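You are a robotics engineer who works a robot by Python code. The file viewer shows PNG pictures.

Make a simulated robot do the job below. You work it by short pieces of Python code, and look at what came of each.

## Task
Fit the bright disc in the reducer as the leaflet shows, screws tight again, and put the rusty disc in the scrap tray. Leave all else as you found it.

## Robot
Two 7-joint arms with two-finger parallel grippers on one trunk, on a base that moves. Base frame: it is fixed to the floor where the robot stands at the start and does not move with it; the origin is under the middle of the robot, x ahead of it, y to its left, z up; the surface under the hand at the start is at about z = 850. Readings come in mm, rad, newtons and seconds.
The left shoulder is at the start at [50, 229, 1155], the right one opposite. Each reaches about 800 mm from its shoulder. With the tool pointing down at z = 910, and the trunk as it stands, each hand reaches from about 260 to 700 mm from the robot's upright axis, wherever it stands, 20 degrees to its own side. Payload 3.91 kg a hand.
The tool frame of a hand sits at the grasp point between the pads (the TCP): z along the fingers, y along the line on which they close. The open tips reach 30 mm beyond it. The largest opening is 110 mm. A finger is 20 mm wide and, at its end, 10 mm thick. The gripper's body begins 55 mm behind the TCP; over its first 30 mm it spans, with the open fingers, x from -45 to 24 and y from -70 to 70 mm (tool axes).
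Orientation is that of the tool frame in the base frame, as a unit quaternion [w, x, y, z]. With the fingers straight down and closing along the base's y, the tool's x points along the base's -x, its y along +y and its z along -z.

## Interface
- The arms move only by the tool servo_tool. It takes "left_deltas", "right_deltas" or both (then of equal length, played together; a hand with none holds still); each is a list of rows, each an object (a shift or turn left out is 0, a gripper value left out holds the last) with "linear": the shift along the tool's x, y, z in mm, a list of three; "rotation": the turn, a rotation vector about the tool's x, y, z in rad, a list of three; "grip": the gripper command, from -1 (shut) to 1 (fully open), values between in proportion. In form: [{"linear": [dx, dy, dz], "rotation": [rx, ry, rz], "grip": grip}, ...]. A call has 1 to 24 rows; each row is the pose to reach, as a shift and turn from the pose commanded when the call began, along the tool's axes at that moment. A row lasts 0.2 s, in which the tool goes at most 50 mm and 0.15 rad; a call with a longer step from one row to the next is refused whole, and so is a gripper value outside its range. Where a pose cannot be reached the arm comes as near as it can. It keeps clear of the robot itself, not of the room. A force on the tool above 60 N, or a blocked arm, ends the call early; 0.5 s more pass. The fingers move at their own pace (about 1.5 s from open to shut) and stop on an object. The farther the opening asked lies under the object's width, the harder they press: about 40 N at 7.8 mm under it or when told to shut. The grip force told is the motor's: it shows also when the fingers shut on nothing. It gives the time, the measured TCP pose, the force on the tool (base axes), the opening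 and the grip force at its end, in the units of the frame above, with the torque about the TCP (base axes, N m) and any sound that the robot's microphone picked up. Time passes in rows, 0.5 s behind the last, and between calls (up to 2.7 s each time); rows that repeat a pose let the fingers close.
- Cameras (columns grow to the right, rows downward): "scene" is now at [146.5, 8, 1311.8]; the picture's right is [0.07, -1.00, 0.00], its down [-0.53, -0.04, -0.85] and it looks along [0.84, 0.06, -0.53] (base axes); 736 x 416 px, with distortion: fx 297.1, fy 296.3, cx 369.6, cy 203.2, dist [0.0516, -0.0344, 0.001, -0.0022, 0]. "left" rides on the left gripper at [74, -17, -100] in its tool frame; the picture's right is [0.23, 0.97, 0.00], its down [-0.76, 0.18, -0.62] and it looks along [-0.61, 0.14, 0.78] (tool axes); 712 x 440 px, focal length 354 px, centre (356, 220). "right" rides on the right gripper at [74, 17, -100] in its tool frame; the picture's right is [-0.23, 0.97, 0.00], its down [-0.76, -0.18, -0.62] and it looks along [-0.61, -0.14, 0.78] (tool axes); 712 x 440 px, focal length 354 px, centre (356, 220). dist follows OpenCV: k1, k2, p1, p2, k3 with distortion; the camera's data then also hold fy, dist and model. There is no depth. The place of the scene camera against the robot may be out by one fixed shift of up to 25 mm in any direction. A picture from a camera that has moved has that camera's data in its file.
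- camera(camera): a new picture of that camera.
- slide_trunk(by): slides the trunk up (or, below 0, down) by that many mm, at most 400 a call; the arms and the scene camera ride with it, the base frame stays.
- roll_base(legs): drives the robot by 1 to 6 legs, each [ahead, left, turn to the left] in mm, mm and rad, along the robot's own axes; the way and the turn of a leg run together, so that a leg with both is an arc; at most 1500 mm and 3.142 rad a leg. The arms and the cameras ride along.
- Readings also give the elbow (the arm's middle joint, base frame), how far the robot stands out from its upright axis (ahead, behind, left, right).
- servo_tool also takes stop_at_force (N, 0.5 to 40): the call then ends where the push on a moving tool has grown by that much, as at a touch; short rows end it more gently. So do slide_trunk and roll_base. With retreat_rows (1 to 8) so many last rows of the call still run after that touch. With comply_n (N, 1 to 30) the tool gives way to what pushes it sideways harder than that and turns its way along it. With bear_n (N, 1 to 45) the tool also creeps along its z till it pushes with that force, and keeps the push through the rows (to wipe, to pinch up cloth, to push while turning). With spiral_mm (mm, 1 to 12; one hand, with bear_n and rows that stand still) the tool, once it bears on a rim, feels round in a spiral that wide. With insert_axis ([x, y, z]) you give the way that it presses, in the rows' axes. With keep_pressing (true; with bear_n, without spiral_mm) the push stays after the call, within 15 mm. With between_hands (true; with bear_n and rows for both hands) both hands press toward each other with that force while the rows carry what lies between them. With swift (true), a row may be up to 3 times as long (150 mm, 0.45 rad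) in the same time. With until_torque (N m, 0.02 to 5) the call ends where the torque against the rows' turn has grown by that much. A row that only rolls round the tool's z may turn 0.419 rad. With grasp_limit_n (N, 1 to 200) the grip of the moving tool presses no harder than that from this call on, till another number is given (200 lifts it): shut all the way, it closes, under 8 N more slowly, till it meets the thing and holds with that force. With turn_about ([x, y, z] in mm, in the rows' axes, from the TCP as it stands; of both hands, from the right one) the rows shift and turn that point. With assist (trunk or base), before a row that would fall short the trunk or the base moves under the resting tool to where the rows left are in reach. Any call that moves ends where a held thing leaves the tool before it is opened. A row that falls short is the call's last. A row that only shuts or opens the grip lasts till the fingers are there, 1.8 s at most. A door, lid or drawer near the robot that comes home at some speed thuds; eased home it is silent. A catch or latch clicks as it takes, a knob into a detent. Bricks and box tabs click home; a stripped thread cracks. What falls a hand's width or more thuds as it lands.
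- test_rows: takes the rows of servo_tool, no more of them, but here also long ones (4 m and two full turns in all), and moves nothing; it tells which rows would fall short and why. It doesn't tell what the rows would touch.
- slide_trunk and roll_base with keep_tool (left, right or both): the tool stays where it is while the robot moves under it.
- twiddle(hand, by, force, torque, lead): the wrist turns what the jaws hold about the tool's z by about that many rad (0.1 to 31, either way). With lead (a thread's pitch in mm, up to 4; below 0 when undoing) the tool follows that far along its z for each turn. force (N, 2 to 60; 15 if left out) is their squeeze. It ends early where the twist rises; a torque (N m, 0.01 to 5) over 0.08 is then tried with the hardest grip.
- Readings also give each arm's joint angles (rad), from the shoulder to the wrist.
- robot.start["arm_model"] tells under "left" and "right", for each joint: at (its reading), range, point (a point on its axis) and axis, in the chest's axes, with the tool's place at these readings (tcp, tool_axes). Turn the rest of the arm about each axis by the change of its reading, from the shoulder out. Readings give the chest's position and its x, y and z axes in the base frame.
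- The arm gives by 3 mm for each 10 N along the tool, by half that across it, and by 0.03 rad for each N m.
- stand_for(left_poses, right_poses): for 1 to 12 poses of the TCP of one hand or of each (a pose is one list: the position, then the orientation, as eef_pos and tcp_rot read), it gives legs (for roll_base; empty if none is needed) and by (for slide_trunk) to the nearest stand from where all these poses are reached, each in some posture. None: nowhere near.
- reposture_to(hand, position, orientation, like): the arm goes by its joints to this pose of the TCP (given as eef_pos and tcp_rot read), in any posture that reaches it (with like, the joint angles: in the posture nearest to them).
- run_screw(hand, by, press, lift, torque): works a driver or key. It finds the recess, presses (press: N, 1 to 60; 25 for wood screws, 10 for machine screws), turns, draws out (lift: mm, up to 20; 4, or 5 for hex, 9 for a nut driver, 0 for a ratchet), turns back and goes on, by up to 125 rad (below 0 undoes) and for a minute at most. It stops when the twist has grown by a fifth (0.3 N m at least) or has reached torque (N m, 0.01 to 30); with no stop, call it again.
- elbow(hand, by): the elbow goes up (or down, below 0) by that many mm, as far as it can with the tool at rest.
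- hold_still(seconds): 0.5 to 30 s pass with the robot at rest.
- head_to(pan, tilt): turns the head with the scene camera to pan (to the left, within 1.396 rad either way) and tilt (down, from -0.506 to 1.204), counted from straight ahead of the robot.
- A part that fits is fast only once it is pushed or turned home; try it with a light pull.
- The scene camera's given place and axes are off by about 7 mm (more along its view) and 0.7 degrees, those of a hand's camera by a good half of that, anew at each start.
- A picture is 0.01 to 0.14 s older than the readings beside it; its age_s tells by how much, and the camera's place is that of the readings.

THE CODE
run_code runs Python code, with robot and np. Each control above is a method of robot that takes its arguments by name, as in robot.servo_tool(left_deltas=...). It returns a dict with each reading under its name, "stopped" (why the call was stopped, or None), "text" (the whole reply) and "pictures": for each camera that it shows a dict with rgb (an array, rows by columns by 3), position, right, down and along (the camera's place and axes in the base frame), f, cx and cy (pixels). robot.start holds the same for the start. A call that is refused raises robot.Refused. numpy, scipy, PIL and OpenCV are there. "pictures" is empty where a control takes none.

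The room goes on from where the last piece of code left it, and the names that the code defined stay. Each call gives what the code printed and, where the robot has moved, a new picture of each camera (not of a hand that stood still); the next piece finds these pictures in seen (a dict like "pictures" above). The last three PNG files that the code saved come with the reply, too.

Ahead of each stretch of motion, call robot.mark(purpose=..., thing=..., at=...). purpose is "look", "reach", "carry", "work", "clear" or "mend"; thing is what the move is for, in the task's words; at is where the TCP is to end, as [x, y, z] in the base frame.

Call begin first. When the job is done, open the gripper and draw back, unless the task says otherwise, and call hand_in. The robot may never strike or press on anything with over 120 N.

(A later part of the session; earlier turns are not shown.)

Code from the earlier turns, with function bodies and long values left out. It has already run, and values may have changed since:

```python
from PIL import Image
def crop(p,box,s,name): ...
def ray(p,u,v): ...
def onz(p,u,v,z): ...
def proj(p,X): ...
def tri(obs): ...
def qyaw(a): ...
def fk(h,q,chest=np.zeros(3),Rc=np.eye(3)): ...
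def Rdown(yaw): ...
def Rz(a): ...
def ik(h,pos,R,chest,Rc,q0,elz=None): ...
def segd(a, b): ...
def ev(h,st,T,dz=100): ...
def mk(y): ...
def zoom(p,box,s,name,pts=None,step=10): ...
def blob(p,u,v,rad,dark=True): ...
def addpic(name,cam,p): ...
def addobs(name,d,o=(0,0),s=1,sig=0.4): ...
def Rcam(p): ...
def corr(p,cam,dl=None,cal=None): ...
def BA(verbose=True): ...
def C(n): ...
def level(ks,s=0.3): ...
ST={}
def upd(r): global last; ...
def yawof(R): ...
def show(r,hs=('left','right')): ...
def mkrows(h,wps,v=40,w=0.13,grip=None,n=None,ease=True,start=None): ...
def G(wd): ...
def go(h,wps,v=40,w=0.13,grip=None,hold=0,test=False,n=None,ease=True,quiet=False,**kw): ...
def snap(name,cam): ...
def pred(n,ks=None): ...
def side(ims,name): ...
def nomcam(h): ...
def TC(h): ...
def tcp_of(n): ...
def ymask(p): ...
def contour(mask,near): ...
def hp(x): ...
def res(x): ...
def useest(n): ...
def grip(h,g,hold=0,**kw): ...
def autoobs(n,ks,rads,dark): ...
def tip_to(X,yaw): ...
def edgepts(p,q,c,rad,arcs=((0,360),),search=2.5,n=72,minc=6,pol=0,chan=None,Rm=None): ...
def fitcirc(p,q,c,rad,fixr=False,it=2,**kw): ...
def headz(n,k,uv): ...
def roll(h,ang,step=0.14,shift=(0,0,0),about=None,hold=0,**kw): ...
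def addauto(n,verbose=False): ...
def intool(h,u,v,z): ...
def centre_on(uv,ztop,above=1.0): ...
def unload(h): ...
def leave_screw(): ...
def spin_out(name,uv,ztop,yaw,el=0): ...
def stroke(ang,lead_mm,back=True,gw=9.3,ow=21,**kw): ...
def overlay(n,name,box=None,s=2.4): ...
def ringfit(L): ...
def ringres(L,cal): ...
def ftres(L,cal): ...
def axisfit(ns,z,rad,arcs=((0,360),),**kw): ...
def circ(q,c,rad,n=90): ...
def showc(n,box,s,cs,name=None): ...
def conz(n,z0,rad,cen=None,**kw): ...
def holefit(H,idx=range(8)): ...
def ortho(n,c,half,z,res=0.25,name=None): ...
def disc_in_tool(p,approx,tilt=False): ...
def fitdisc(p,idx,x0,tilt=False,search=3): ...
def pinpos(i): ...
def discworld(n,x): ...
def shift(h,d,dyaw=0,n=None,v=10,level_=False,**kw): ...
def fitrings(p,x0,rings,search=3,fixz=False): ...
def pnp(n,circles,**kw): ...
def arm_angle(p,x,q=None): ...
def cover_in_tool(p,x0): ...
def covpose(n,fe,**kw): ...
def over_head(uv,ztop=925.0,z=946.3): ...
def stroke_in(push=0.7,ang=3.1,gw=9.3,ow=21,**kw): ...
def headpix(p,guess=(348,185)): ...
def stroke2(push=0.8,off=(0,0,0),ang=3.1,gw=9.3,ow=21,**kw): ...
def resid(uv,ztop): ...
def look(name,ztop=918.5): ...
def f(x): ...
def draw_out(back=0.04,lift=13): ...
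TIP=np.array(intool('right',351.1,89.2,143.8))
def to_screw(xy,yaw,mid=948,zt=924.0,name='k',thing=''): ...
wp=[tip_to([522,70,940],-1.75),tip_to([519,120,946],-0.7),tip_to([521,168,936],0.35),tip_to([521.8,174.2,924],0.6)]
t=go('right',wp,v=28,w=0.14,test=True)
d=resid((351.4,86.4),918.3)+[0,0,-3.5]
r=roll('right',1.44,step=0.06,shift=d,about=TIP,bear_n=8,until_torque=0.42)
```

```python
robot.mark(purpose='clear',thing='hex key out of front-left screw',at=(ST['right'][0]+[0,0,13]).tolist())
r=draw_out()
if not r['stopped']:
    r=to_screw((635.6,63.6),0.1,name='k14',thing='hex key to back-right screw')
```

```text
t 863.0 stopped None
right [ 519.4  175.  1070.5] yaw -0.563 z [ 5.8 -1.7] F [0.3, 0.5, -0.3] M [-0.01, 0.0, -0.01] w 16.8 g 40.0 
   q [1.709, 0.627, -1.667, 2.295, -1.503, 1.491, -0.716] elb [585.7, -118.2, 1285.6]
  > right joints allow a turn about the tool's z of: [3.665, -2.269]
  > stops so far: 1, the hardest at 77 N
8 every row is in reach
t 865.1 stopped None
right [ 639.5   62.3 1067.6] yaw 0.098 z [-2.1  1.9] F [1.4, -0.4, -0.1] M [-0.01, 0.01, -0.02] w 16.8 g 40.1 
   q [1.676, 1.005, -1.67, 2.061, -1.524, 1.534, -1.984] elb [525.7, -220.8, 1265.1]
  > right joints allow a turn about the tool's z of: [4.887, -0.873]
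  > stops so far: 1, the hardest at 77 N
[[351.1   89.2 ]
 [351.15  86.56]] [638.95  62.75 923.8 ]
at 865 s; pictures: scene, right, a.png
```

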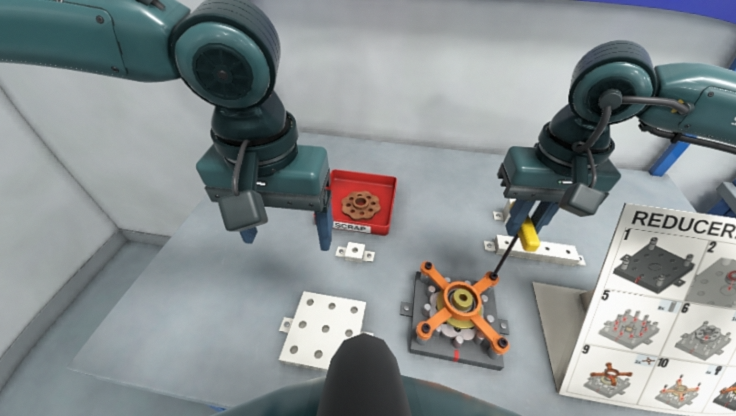

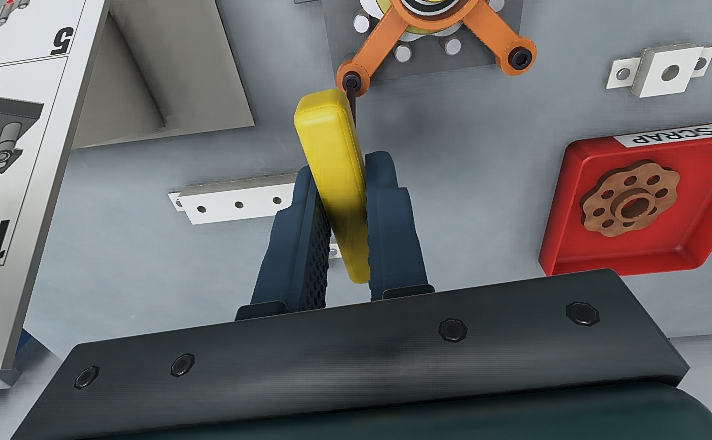

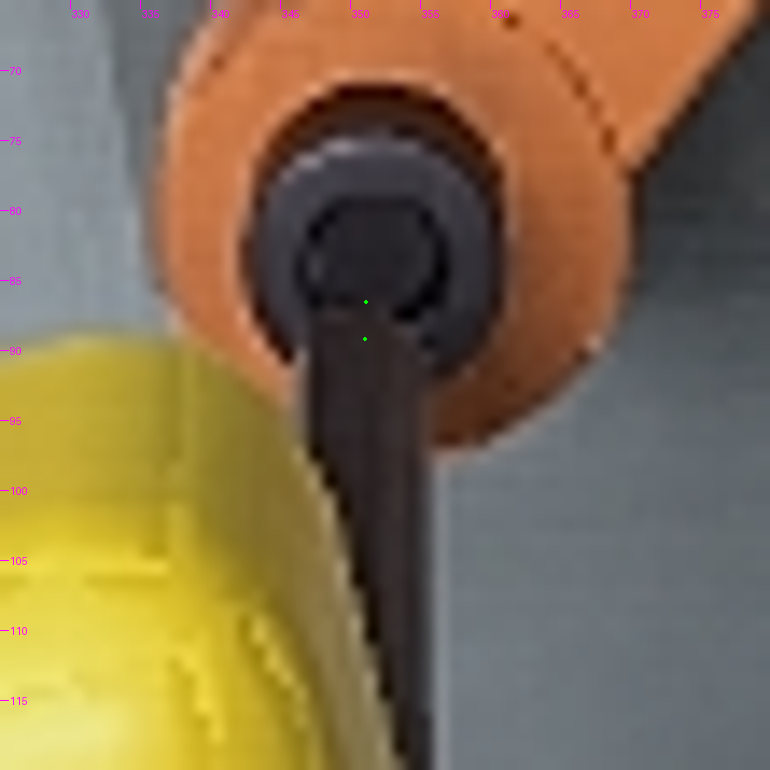

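```python
robot.mark(purpose='work',thing='back-right cover screw',at=[636.5,63,1056.5])
r=centre_on((351.7,83.7),918.3)
look('k15',918.3)
```

```text
head at [637.07  63.38 918.31] tip at [638.95  62.75 923.8 ]
t 865.9 stopped None
right [ 637.2   63.5 1062. ] yaw 0.096 z [-2.1  1.9] F [0.5, -0.1, 0.3] M [0.02, 0.04, 0.0] w 16.8 g 39.6 
   q [1.669, 1.005, -1.674, 2.07, -1.532, 1.527, -1.976] elb [526.2, -220.1, 1262.0]
  > right joints allow a turn about the tool's z of: [4.887, -1.047]
  > stops so far: 1, the hardest at 77 N
[[351.1   89.2 ]
 [351.1   89.25]] [636.65  63.95 918.2 ]
at 866 s; pictures: scene, right, a.png
```

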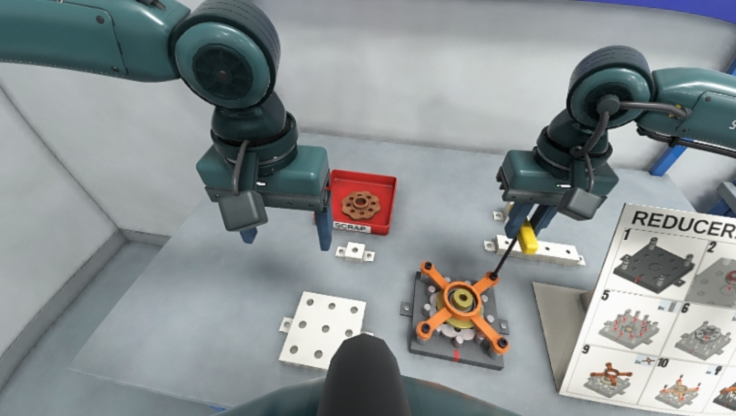

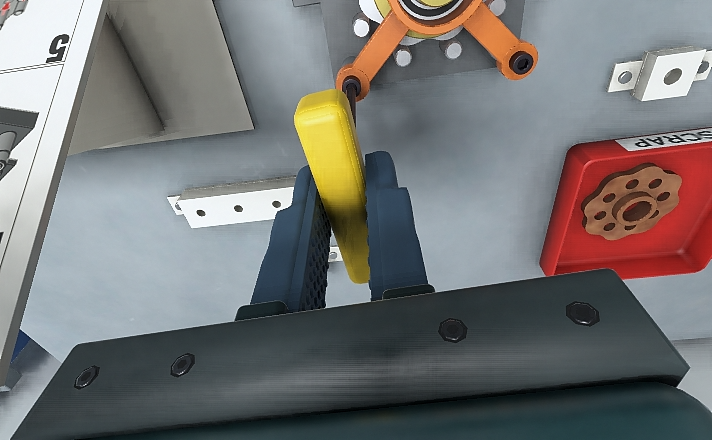

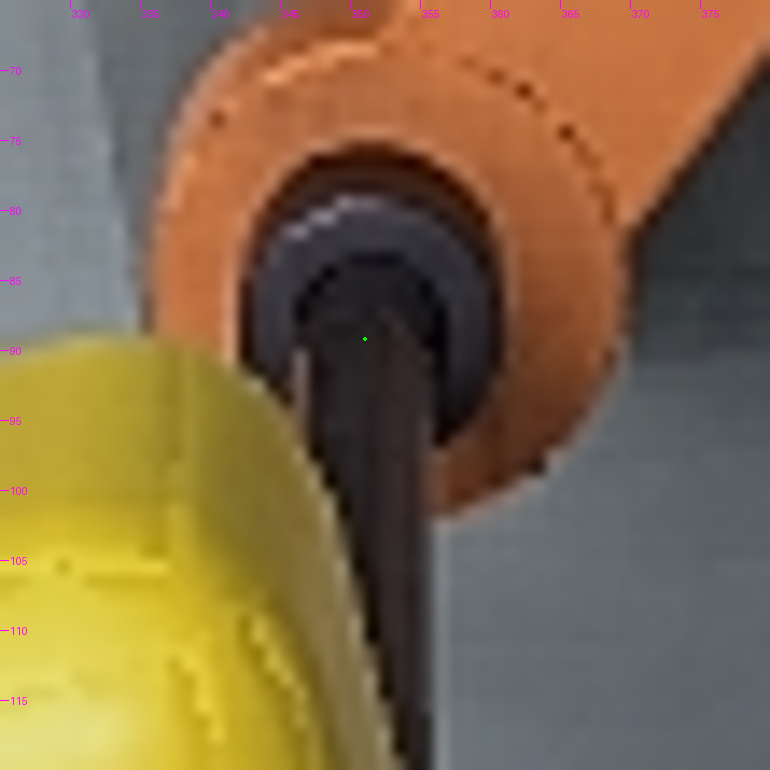

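```python
d=resid((351.4,88.1),918.3);print(d)
r=roll('right',1.44,step=0.06,shift=d,about=TIP,bear_n=8,until_torque=0.42)
print(r['text'].split('head pan')[1][:700])
look('k16',918.3)
```

```text
[-0.74  0.31  0.  ]
t 871.3 stopped stopped in row 19 (right hand): the torque grew by the amount asked; the commanded pose is now the measured one
right [ 634.4   64.  1056.6] yaw -0.987 z [ 6.1 -5.5] F [0.1, 0.0, -0.3] M [-0.03, 0.03, 0.06] w 16.8 g 40.4 
   q [1.627, 1.002, -1.644, 2.08, -1.564, 1.536, -0.876] elb [529.4, -218.7, 1256.8]
  > right joints allow a turn about the tool's z of: [3.84, -2.094]
  > stops so far: 1, the hardest at 77 N
  > stopped in row 19 (right hand): the torque grew by the amount asked; the commanded pose is now the measured one
, tilt: [0.0, 0.799]
stops so far: 1, the hardest at 77 N
stopped in row 19 (right hand): the torque grew by the amount asked; the commanded pose is now the measured one
[[351.1   89.2 ]
 [351.06  92.01]] [635.31  63.51 912.8 ]
at 871 s; pictures: scene, right, a.png
```

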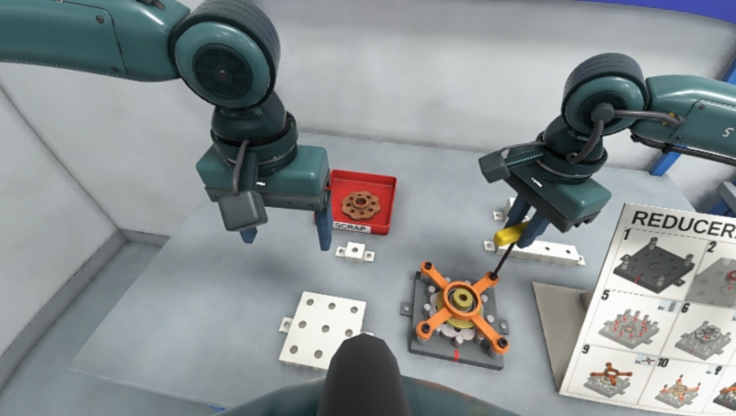

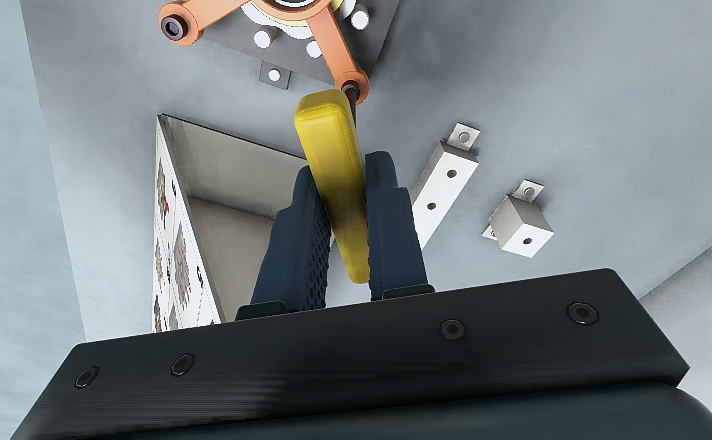

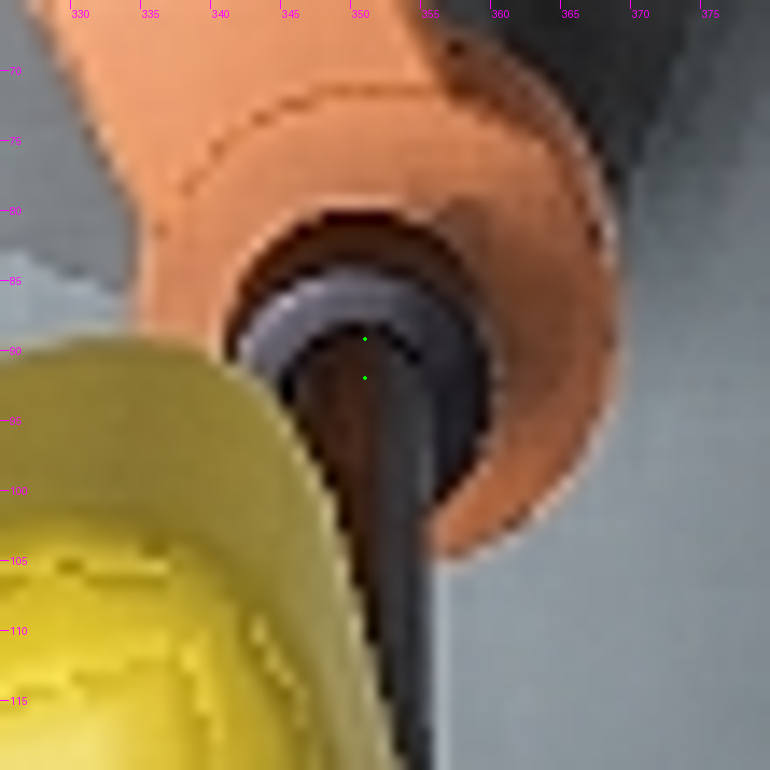

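```python
robot.mark(purpose='clear',thing='hex key out of back-right screw',at=(ST['right'][0]+[0,0,13]).tolist())
r=draw_out()
if not r['stopped']:
    wp=[tip_to([660,62,945],-1.05),tip_to([800,5,940],-1.45),tip_to([848,-16.5,915],-np.pi/2),tip_to([850.0,-17.6,904],-np.pi/2)]
    t=go('right',wp,v=34,test=True)
    if 'every row is in reach' in t:
        robot.mark(purpose='carry',thing='hex key back to its block',at=[850,-17.6,994])
        r=go('right',wp,v=34);look('k17',898.5)
```

```text
t 872.9 stopped None
right [ 634.1   63.6 1069.7] yaw -0.943 z [ 4.4 -4.5] F [0.5, -0.2, -1.1] M [0.01, 0.02, 0.03] w 16.8 g 39.9 
   q [1.648, 1.005, -1.625, 2.08, -1.538, 1.564, -0.925] elb [526.5, -217.5, 1262.7]
  > right joints allow a turn about the tool's z of: [3.84, -2.094]
  > stops so far: 1, the hardest at 77 N
9 every row is in reach
t 875.1 stopped None
right [ 852.1  -17.2 1049. ] yaw -1.572 z [-1.4 -1.4] F [-0.2, -0.2, -0.4] M [0.0, 0.01, 0.03] w 16.8 g 40.5 
   q [1.583, 0.712, -1.635, 1.004, -1.532, 1.529, -1.077] elb [577.2, -143.3, 1250.6]
  > right joints allow a turn about the tool's z of: [4.014, -1.92]
  > stops so far: 1, the hardest at 77 N
[[351.1   89.2 ]
 [351.19  85.96]] [852.09 -17.17 905.2 ]
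at 875 s; pictures: scene, right, a.png
```

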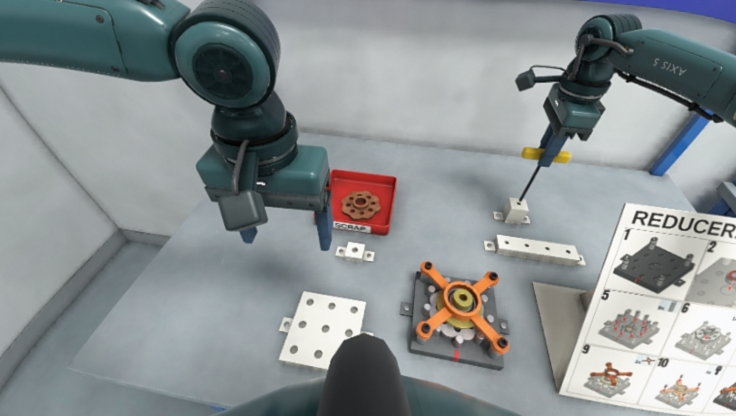

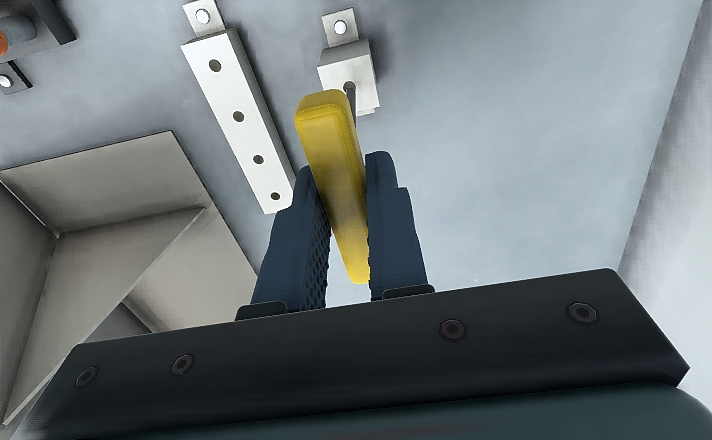

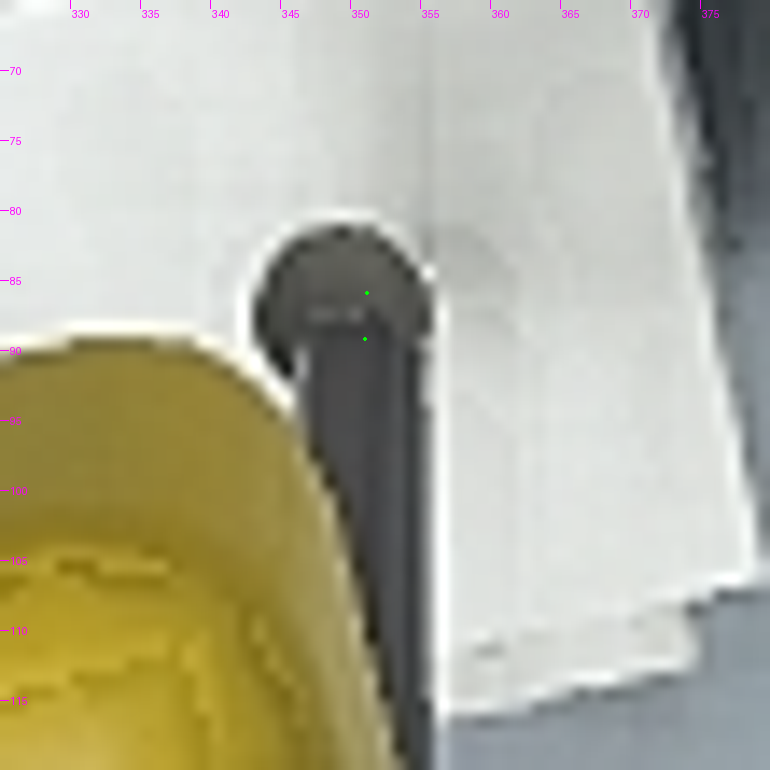

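```python
TIP=np.array(intool('right',350.9,89.6,143.8))
d=resid((349.4,87.4),898.8);print(d)
pp,R=ST['right']
rows=[]
for z in [1046,1043,1036,1026,1016,1006,998,995,993]:
    rows+=mkrows('right',[([pp[0]+d[0],pp[1]+d[1],z],R)],n=1,ease=False)
r=upd(robot.servo_tool(right_deltas=rows,stop_at_force=4));show(r,('right',))
```

```text
[-1.22 -0.35  0.  ]
t 878.5 stopped stopped in row 9 (right hand): the force on the tool changed by as much as was asked; the commanded pose now lies on the row's line, as far along as the tool got
right [850.3 -16.9 994.7] yaw -1.571 z [ 1.4 -1.4] F [1.0, 0.0, 1.1] M [-0.01, -0.08, -0.01] w 16.8 g 39.6 
   q [1.489, 0.707, -1.646, 0.995, -1.553, 1.428, -1.08] elb [578.5, -140.4, 1224.6]
  > right joints allow a turn about the tool's z of: [4.014, -1.92]
  > stops so far: 1, the hardest at 77 N
  > stopped in row 9 (right hand): the force on the tool changed by as much as was asked; the commanded pose now lies on the row's line, as far along as the tool got
at 878 s; pictures: scene, right
```

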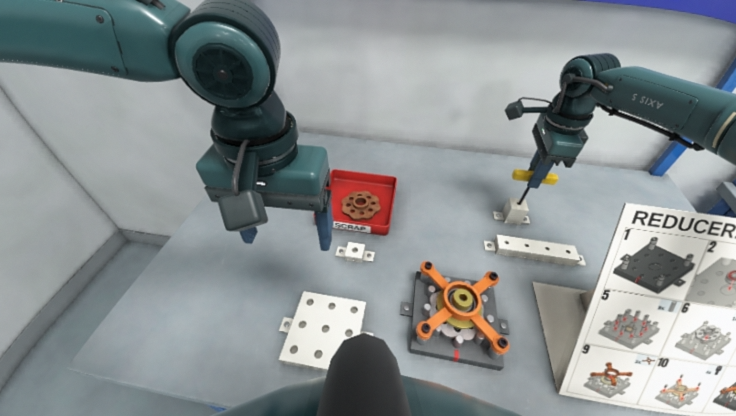

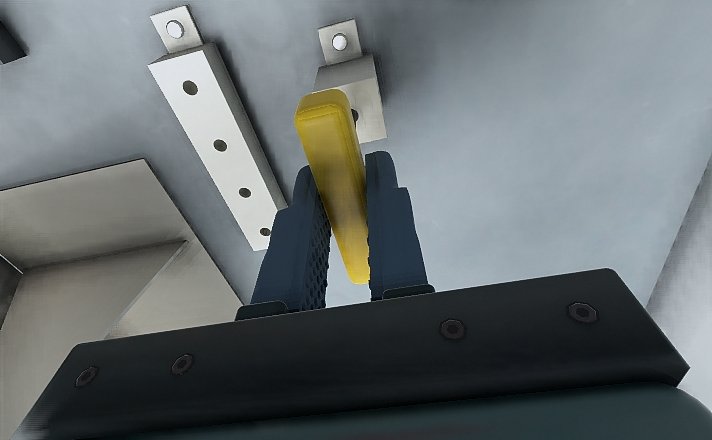

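```python
robot.mark(purpose='clear',thing='hex key',at=[590,100,1120])
r=grip('right',G(34))
pp,R=ST['right']
wp=[(pp+[0,0,45],R),([820,0,1075],-np.pi/2),([690,70,1110],-np.pi/2),([590,100,1120],-np.pi/2)]
rows=mkrows('right',wp,36,0.13)
for i,row in enumerate(rows): row['grip']=G(34) if i<2 else G(84)
t=robot.test_rows(right_deltas=rows)['text'];print(len(rows),t)
if 'every row is in reach' in t:
    r=upd(robot.servo_tool(right_deltas=rows));show(r,('right',))
    q=snap('fin','right');zoom(q,(200,0,480,220),4.5,'a.png',step=20)
    s=robot.camera(camera='scene')['pictures']['scene'];Image.fromarray(s['rgb']).resize((1472,832),Image.LANCZOS).save('b.png')
```

```text
t 879.0 stopped None
right [848.7 -18.8 993.7] yaw -1.571 z [ 1.4 -1.4] F [0.6, -0.1, 0.3] M [-0.02, -0.02, 0.0] w 34.0 g 0.1 
   q [1.489, 0.712, -1.646, 1.004, -1.555, 1.428, -1.077] elb [577.1, -145.1, 1229.7]
  > right joints allow a turn about the tool's z of: [4.014, -1.92]
  > stops so far: 1, the hardest at 77 N
12 every row is in reach
t 882.0 stopped None
right [ 590.4  100.9 1121.8] yaw -1.572 z [-1.4 -1.4] F [-0.4, 0.4, 0.0] M [0.03, -0.01, -0.06] w 84.0 g 0.1 
   q [1.735, 0.911, -1.531, 2.176, -1.389, 1.655, -0.093] elb [542.0, -198.0, 1284.7]
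  > right joints allow a turn about the tool's z of: [3.142, -2.793]
  > stops so far: 1, the hardest at 77 N
at 882 s; pictures: scene, right, a.png, b.png
```

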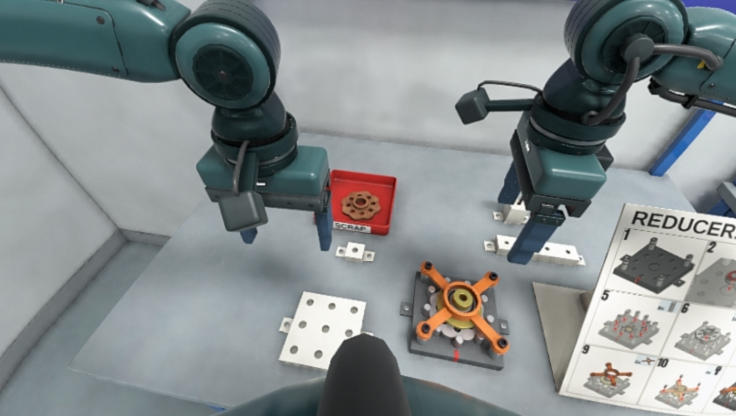

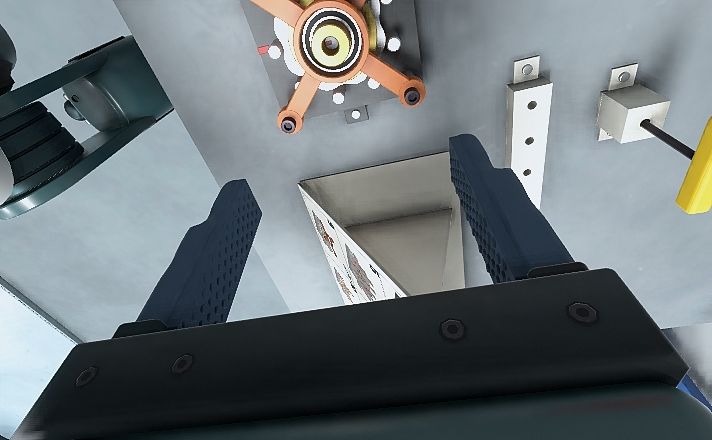

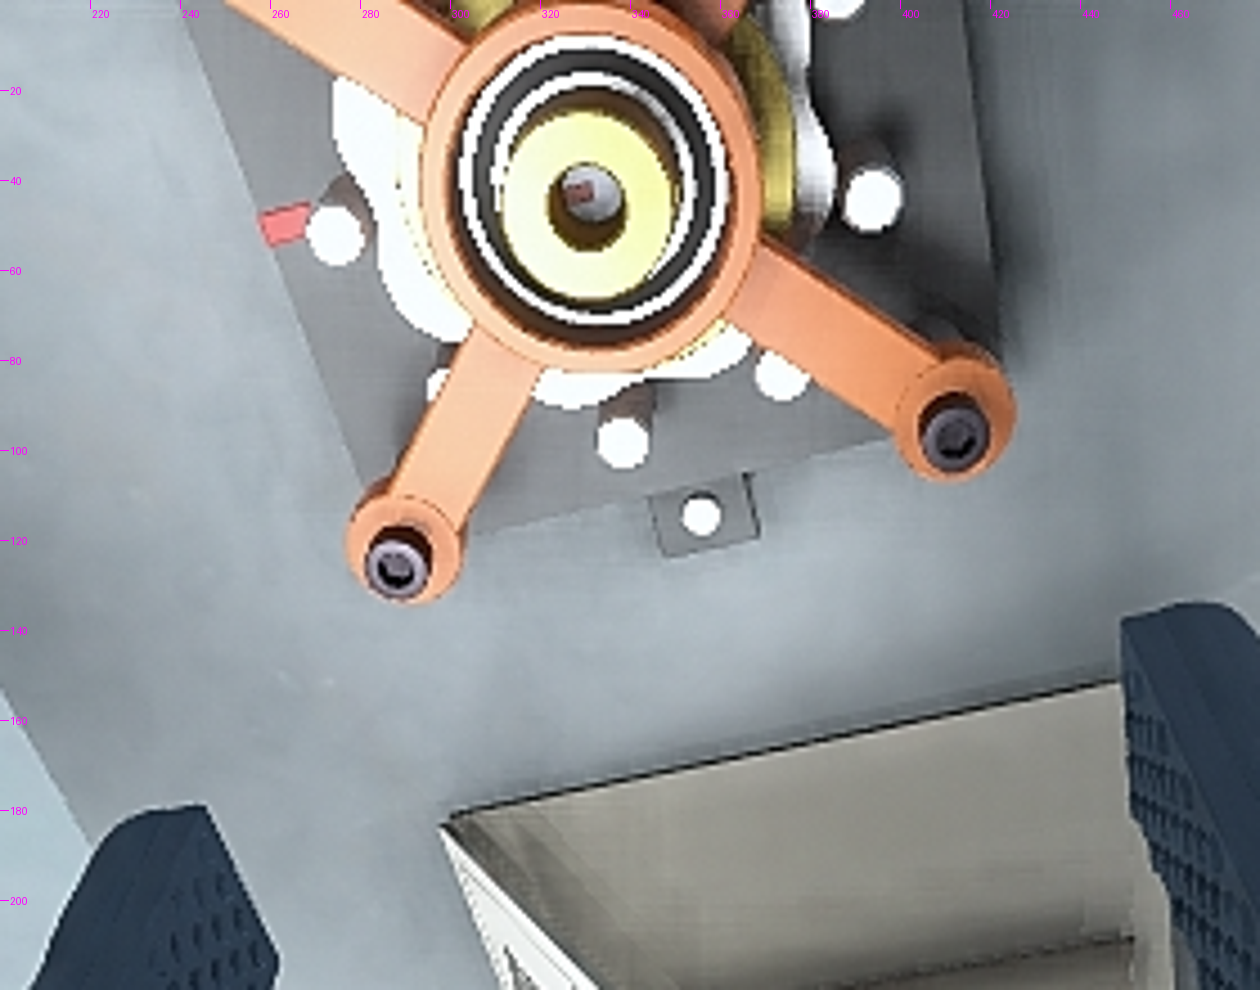

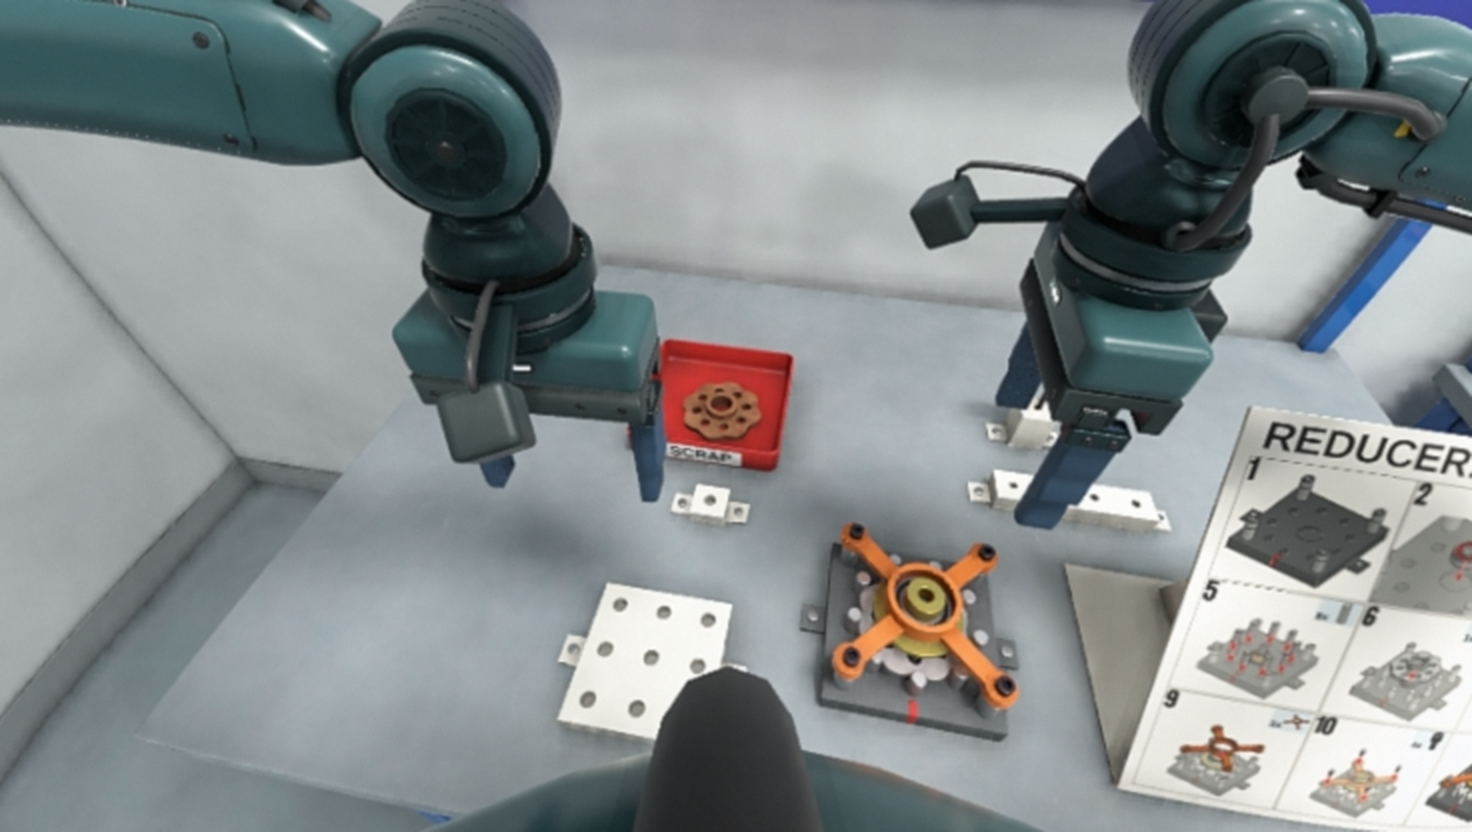

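Request:
hand_in()

```text
Handed in.
```

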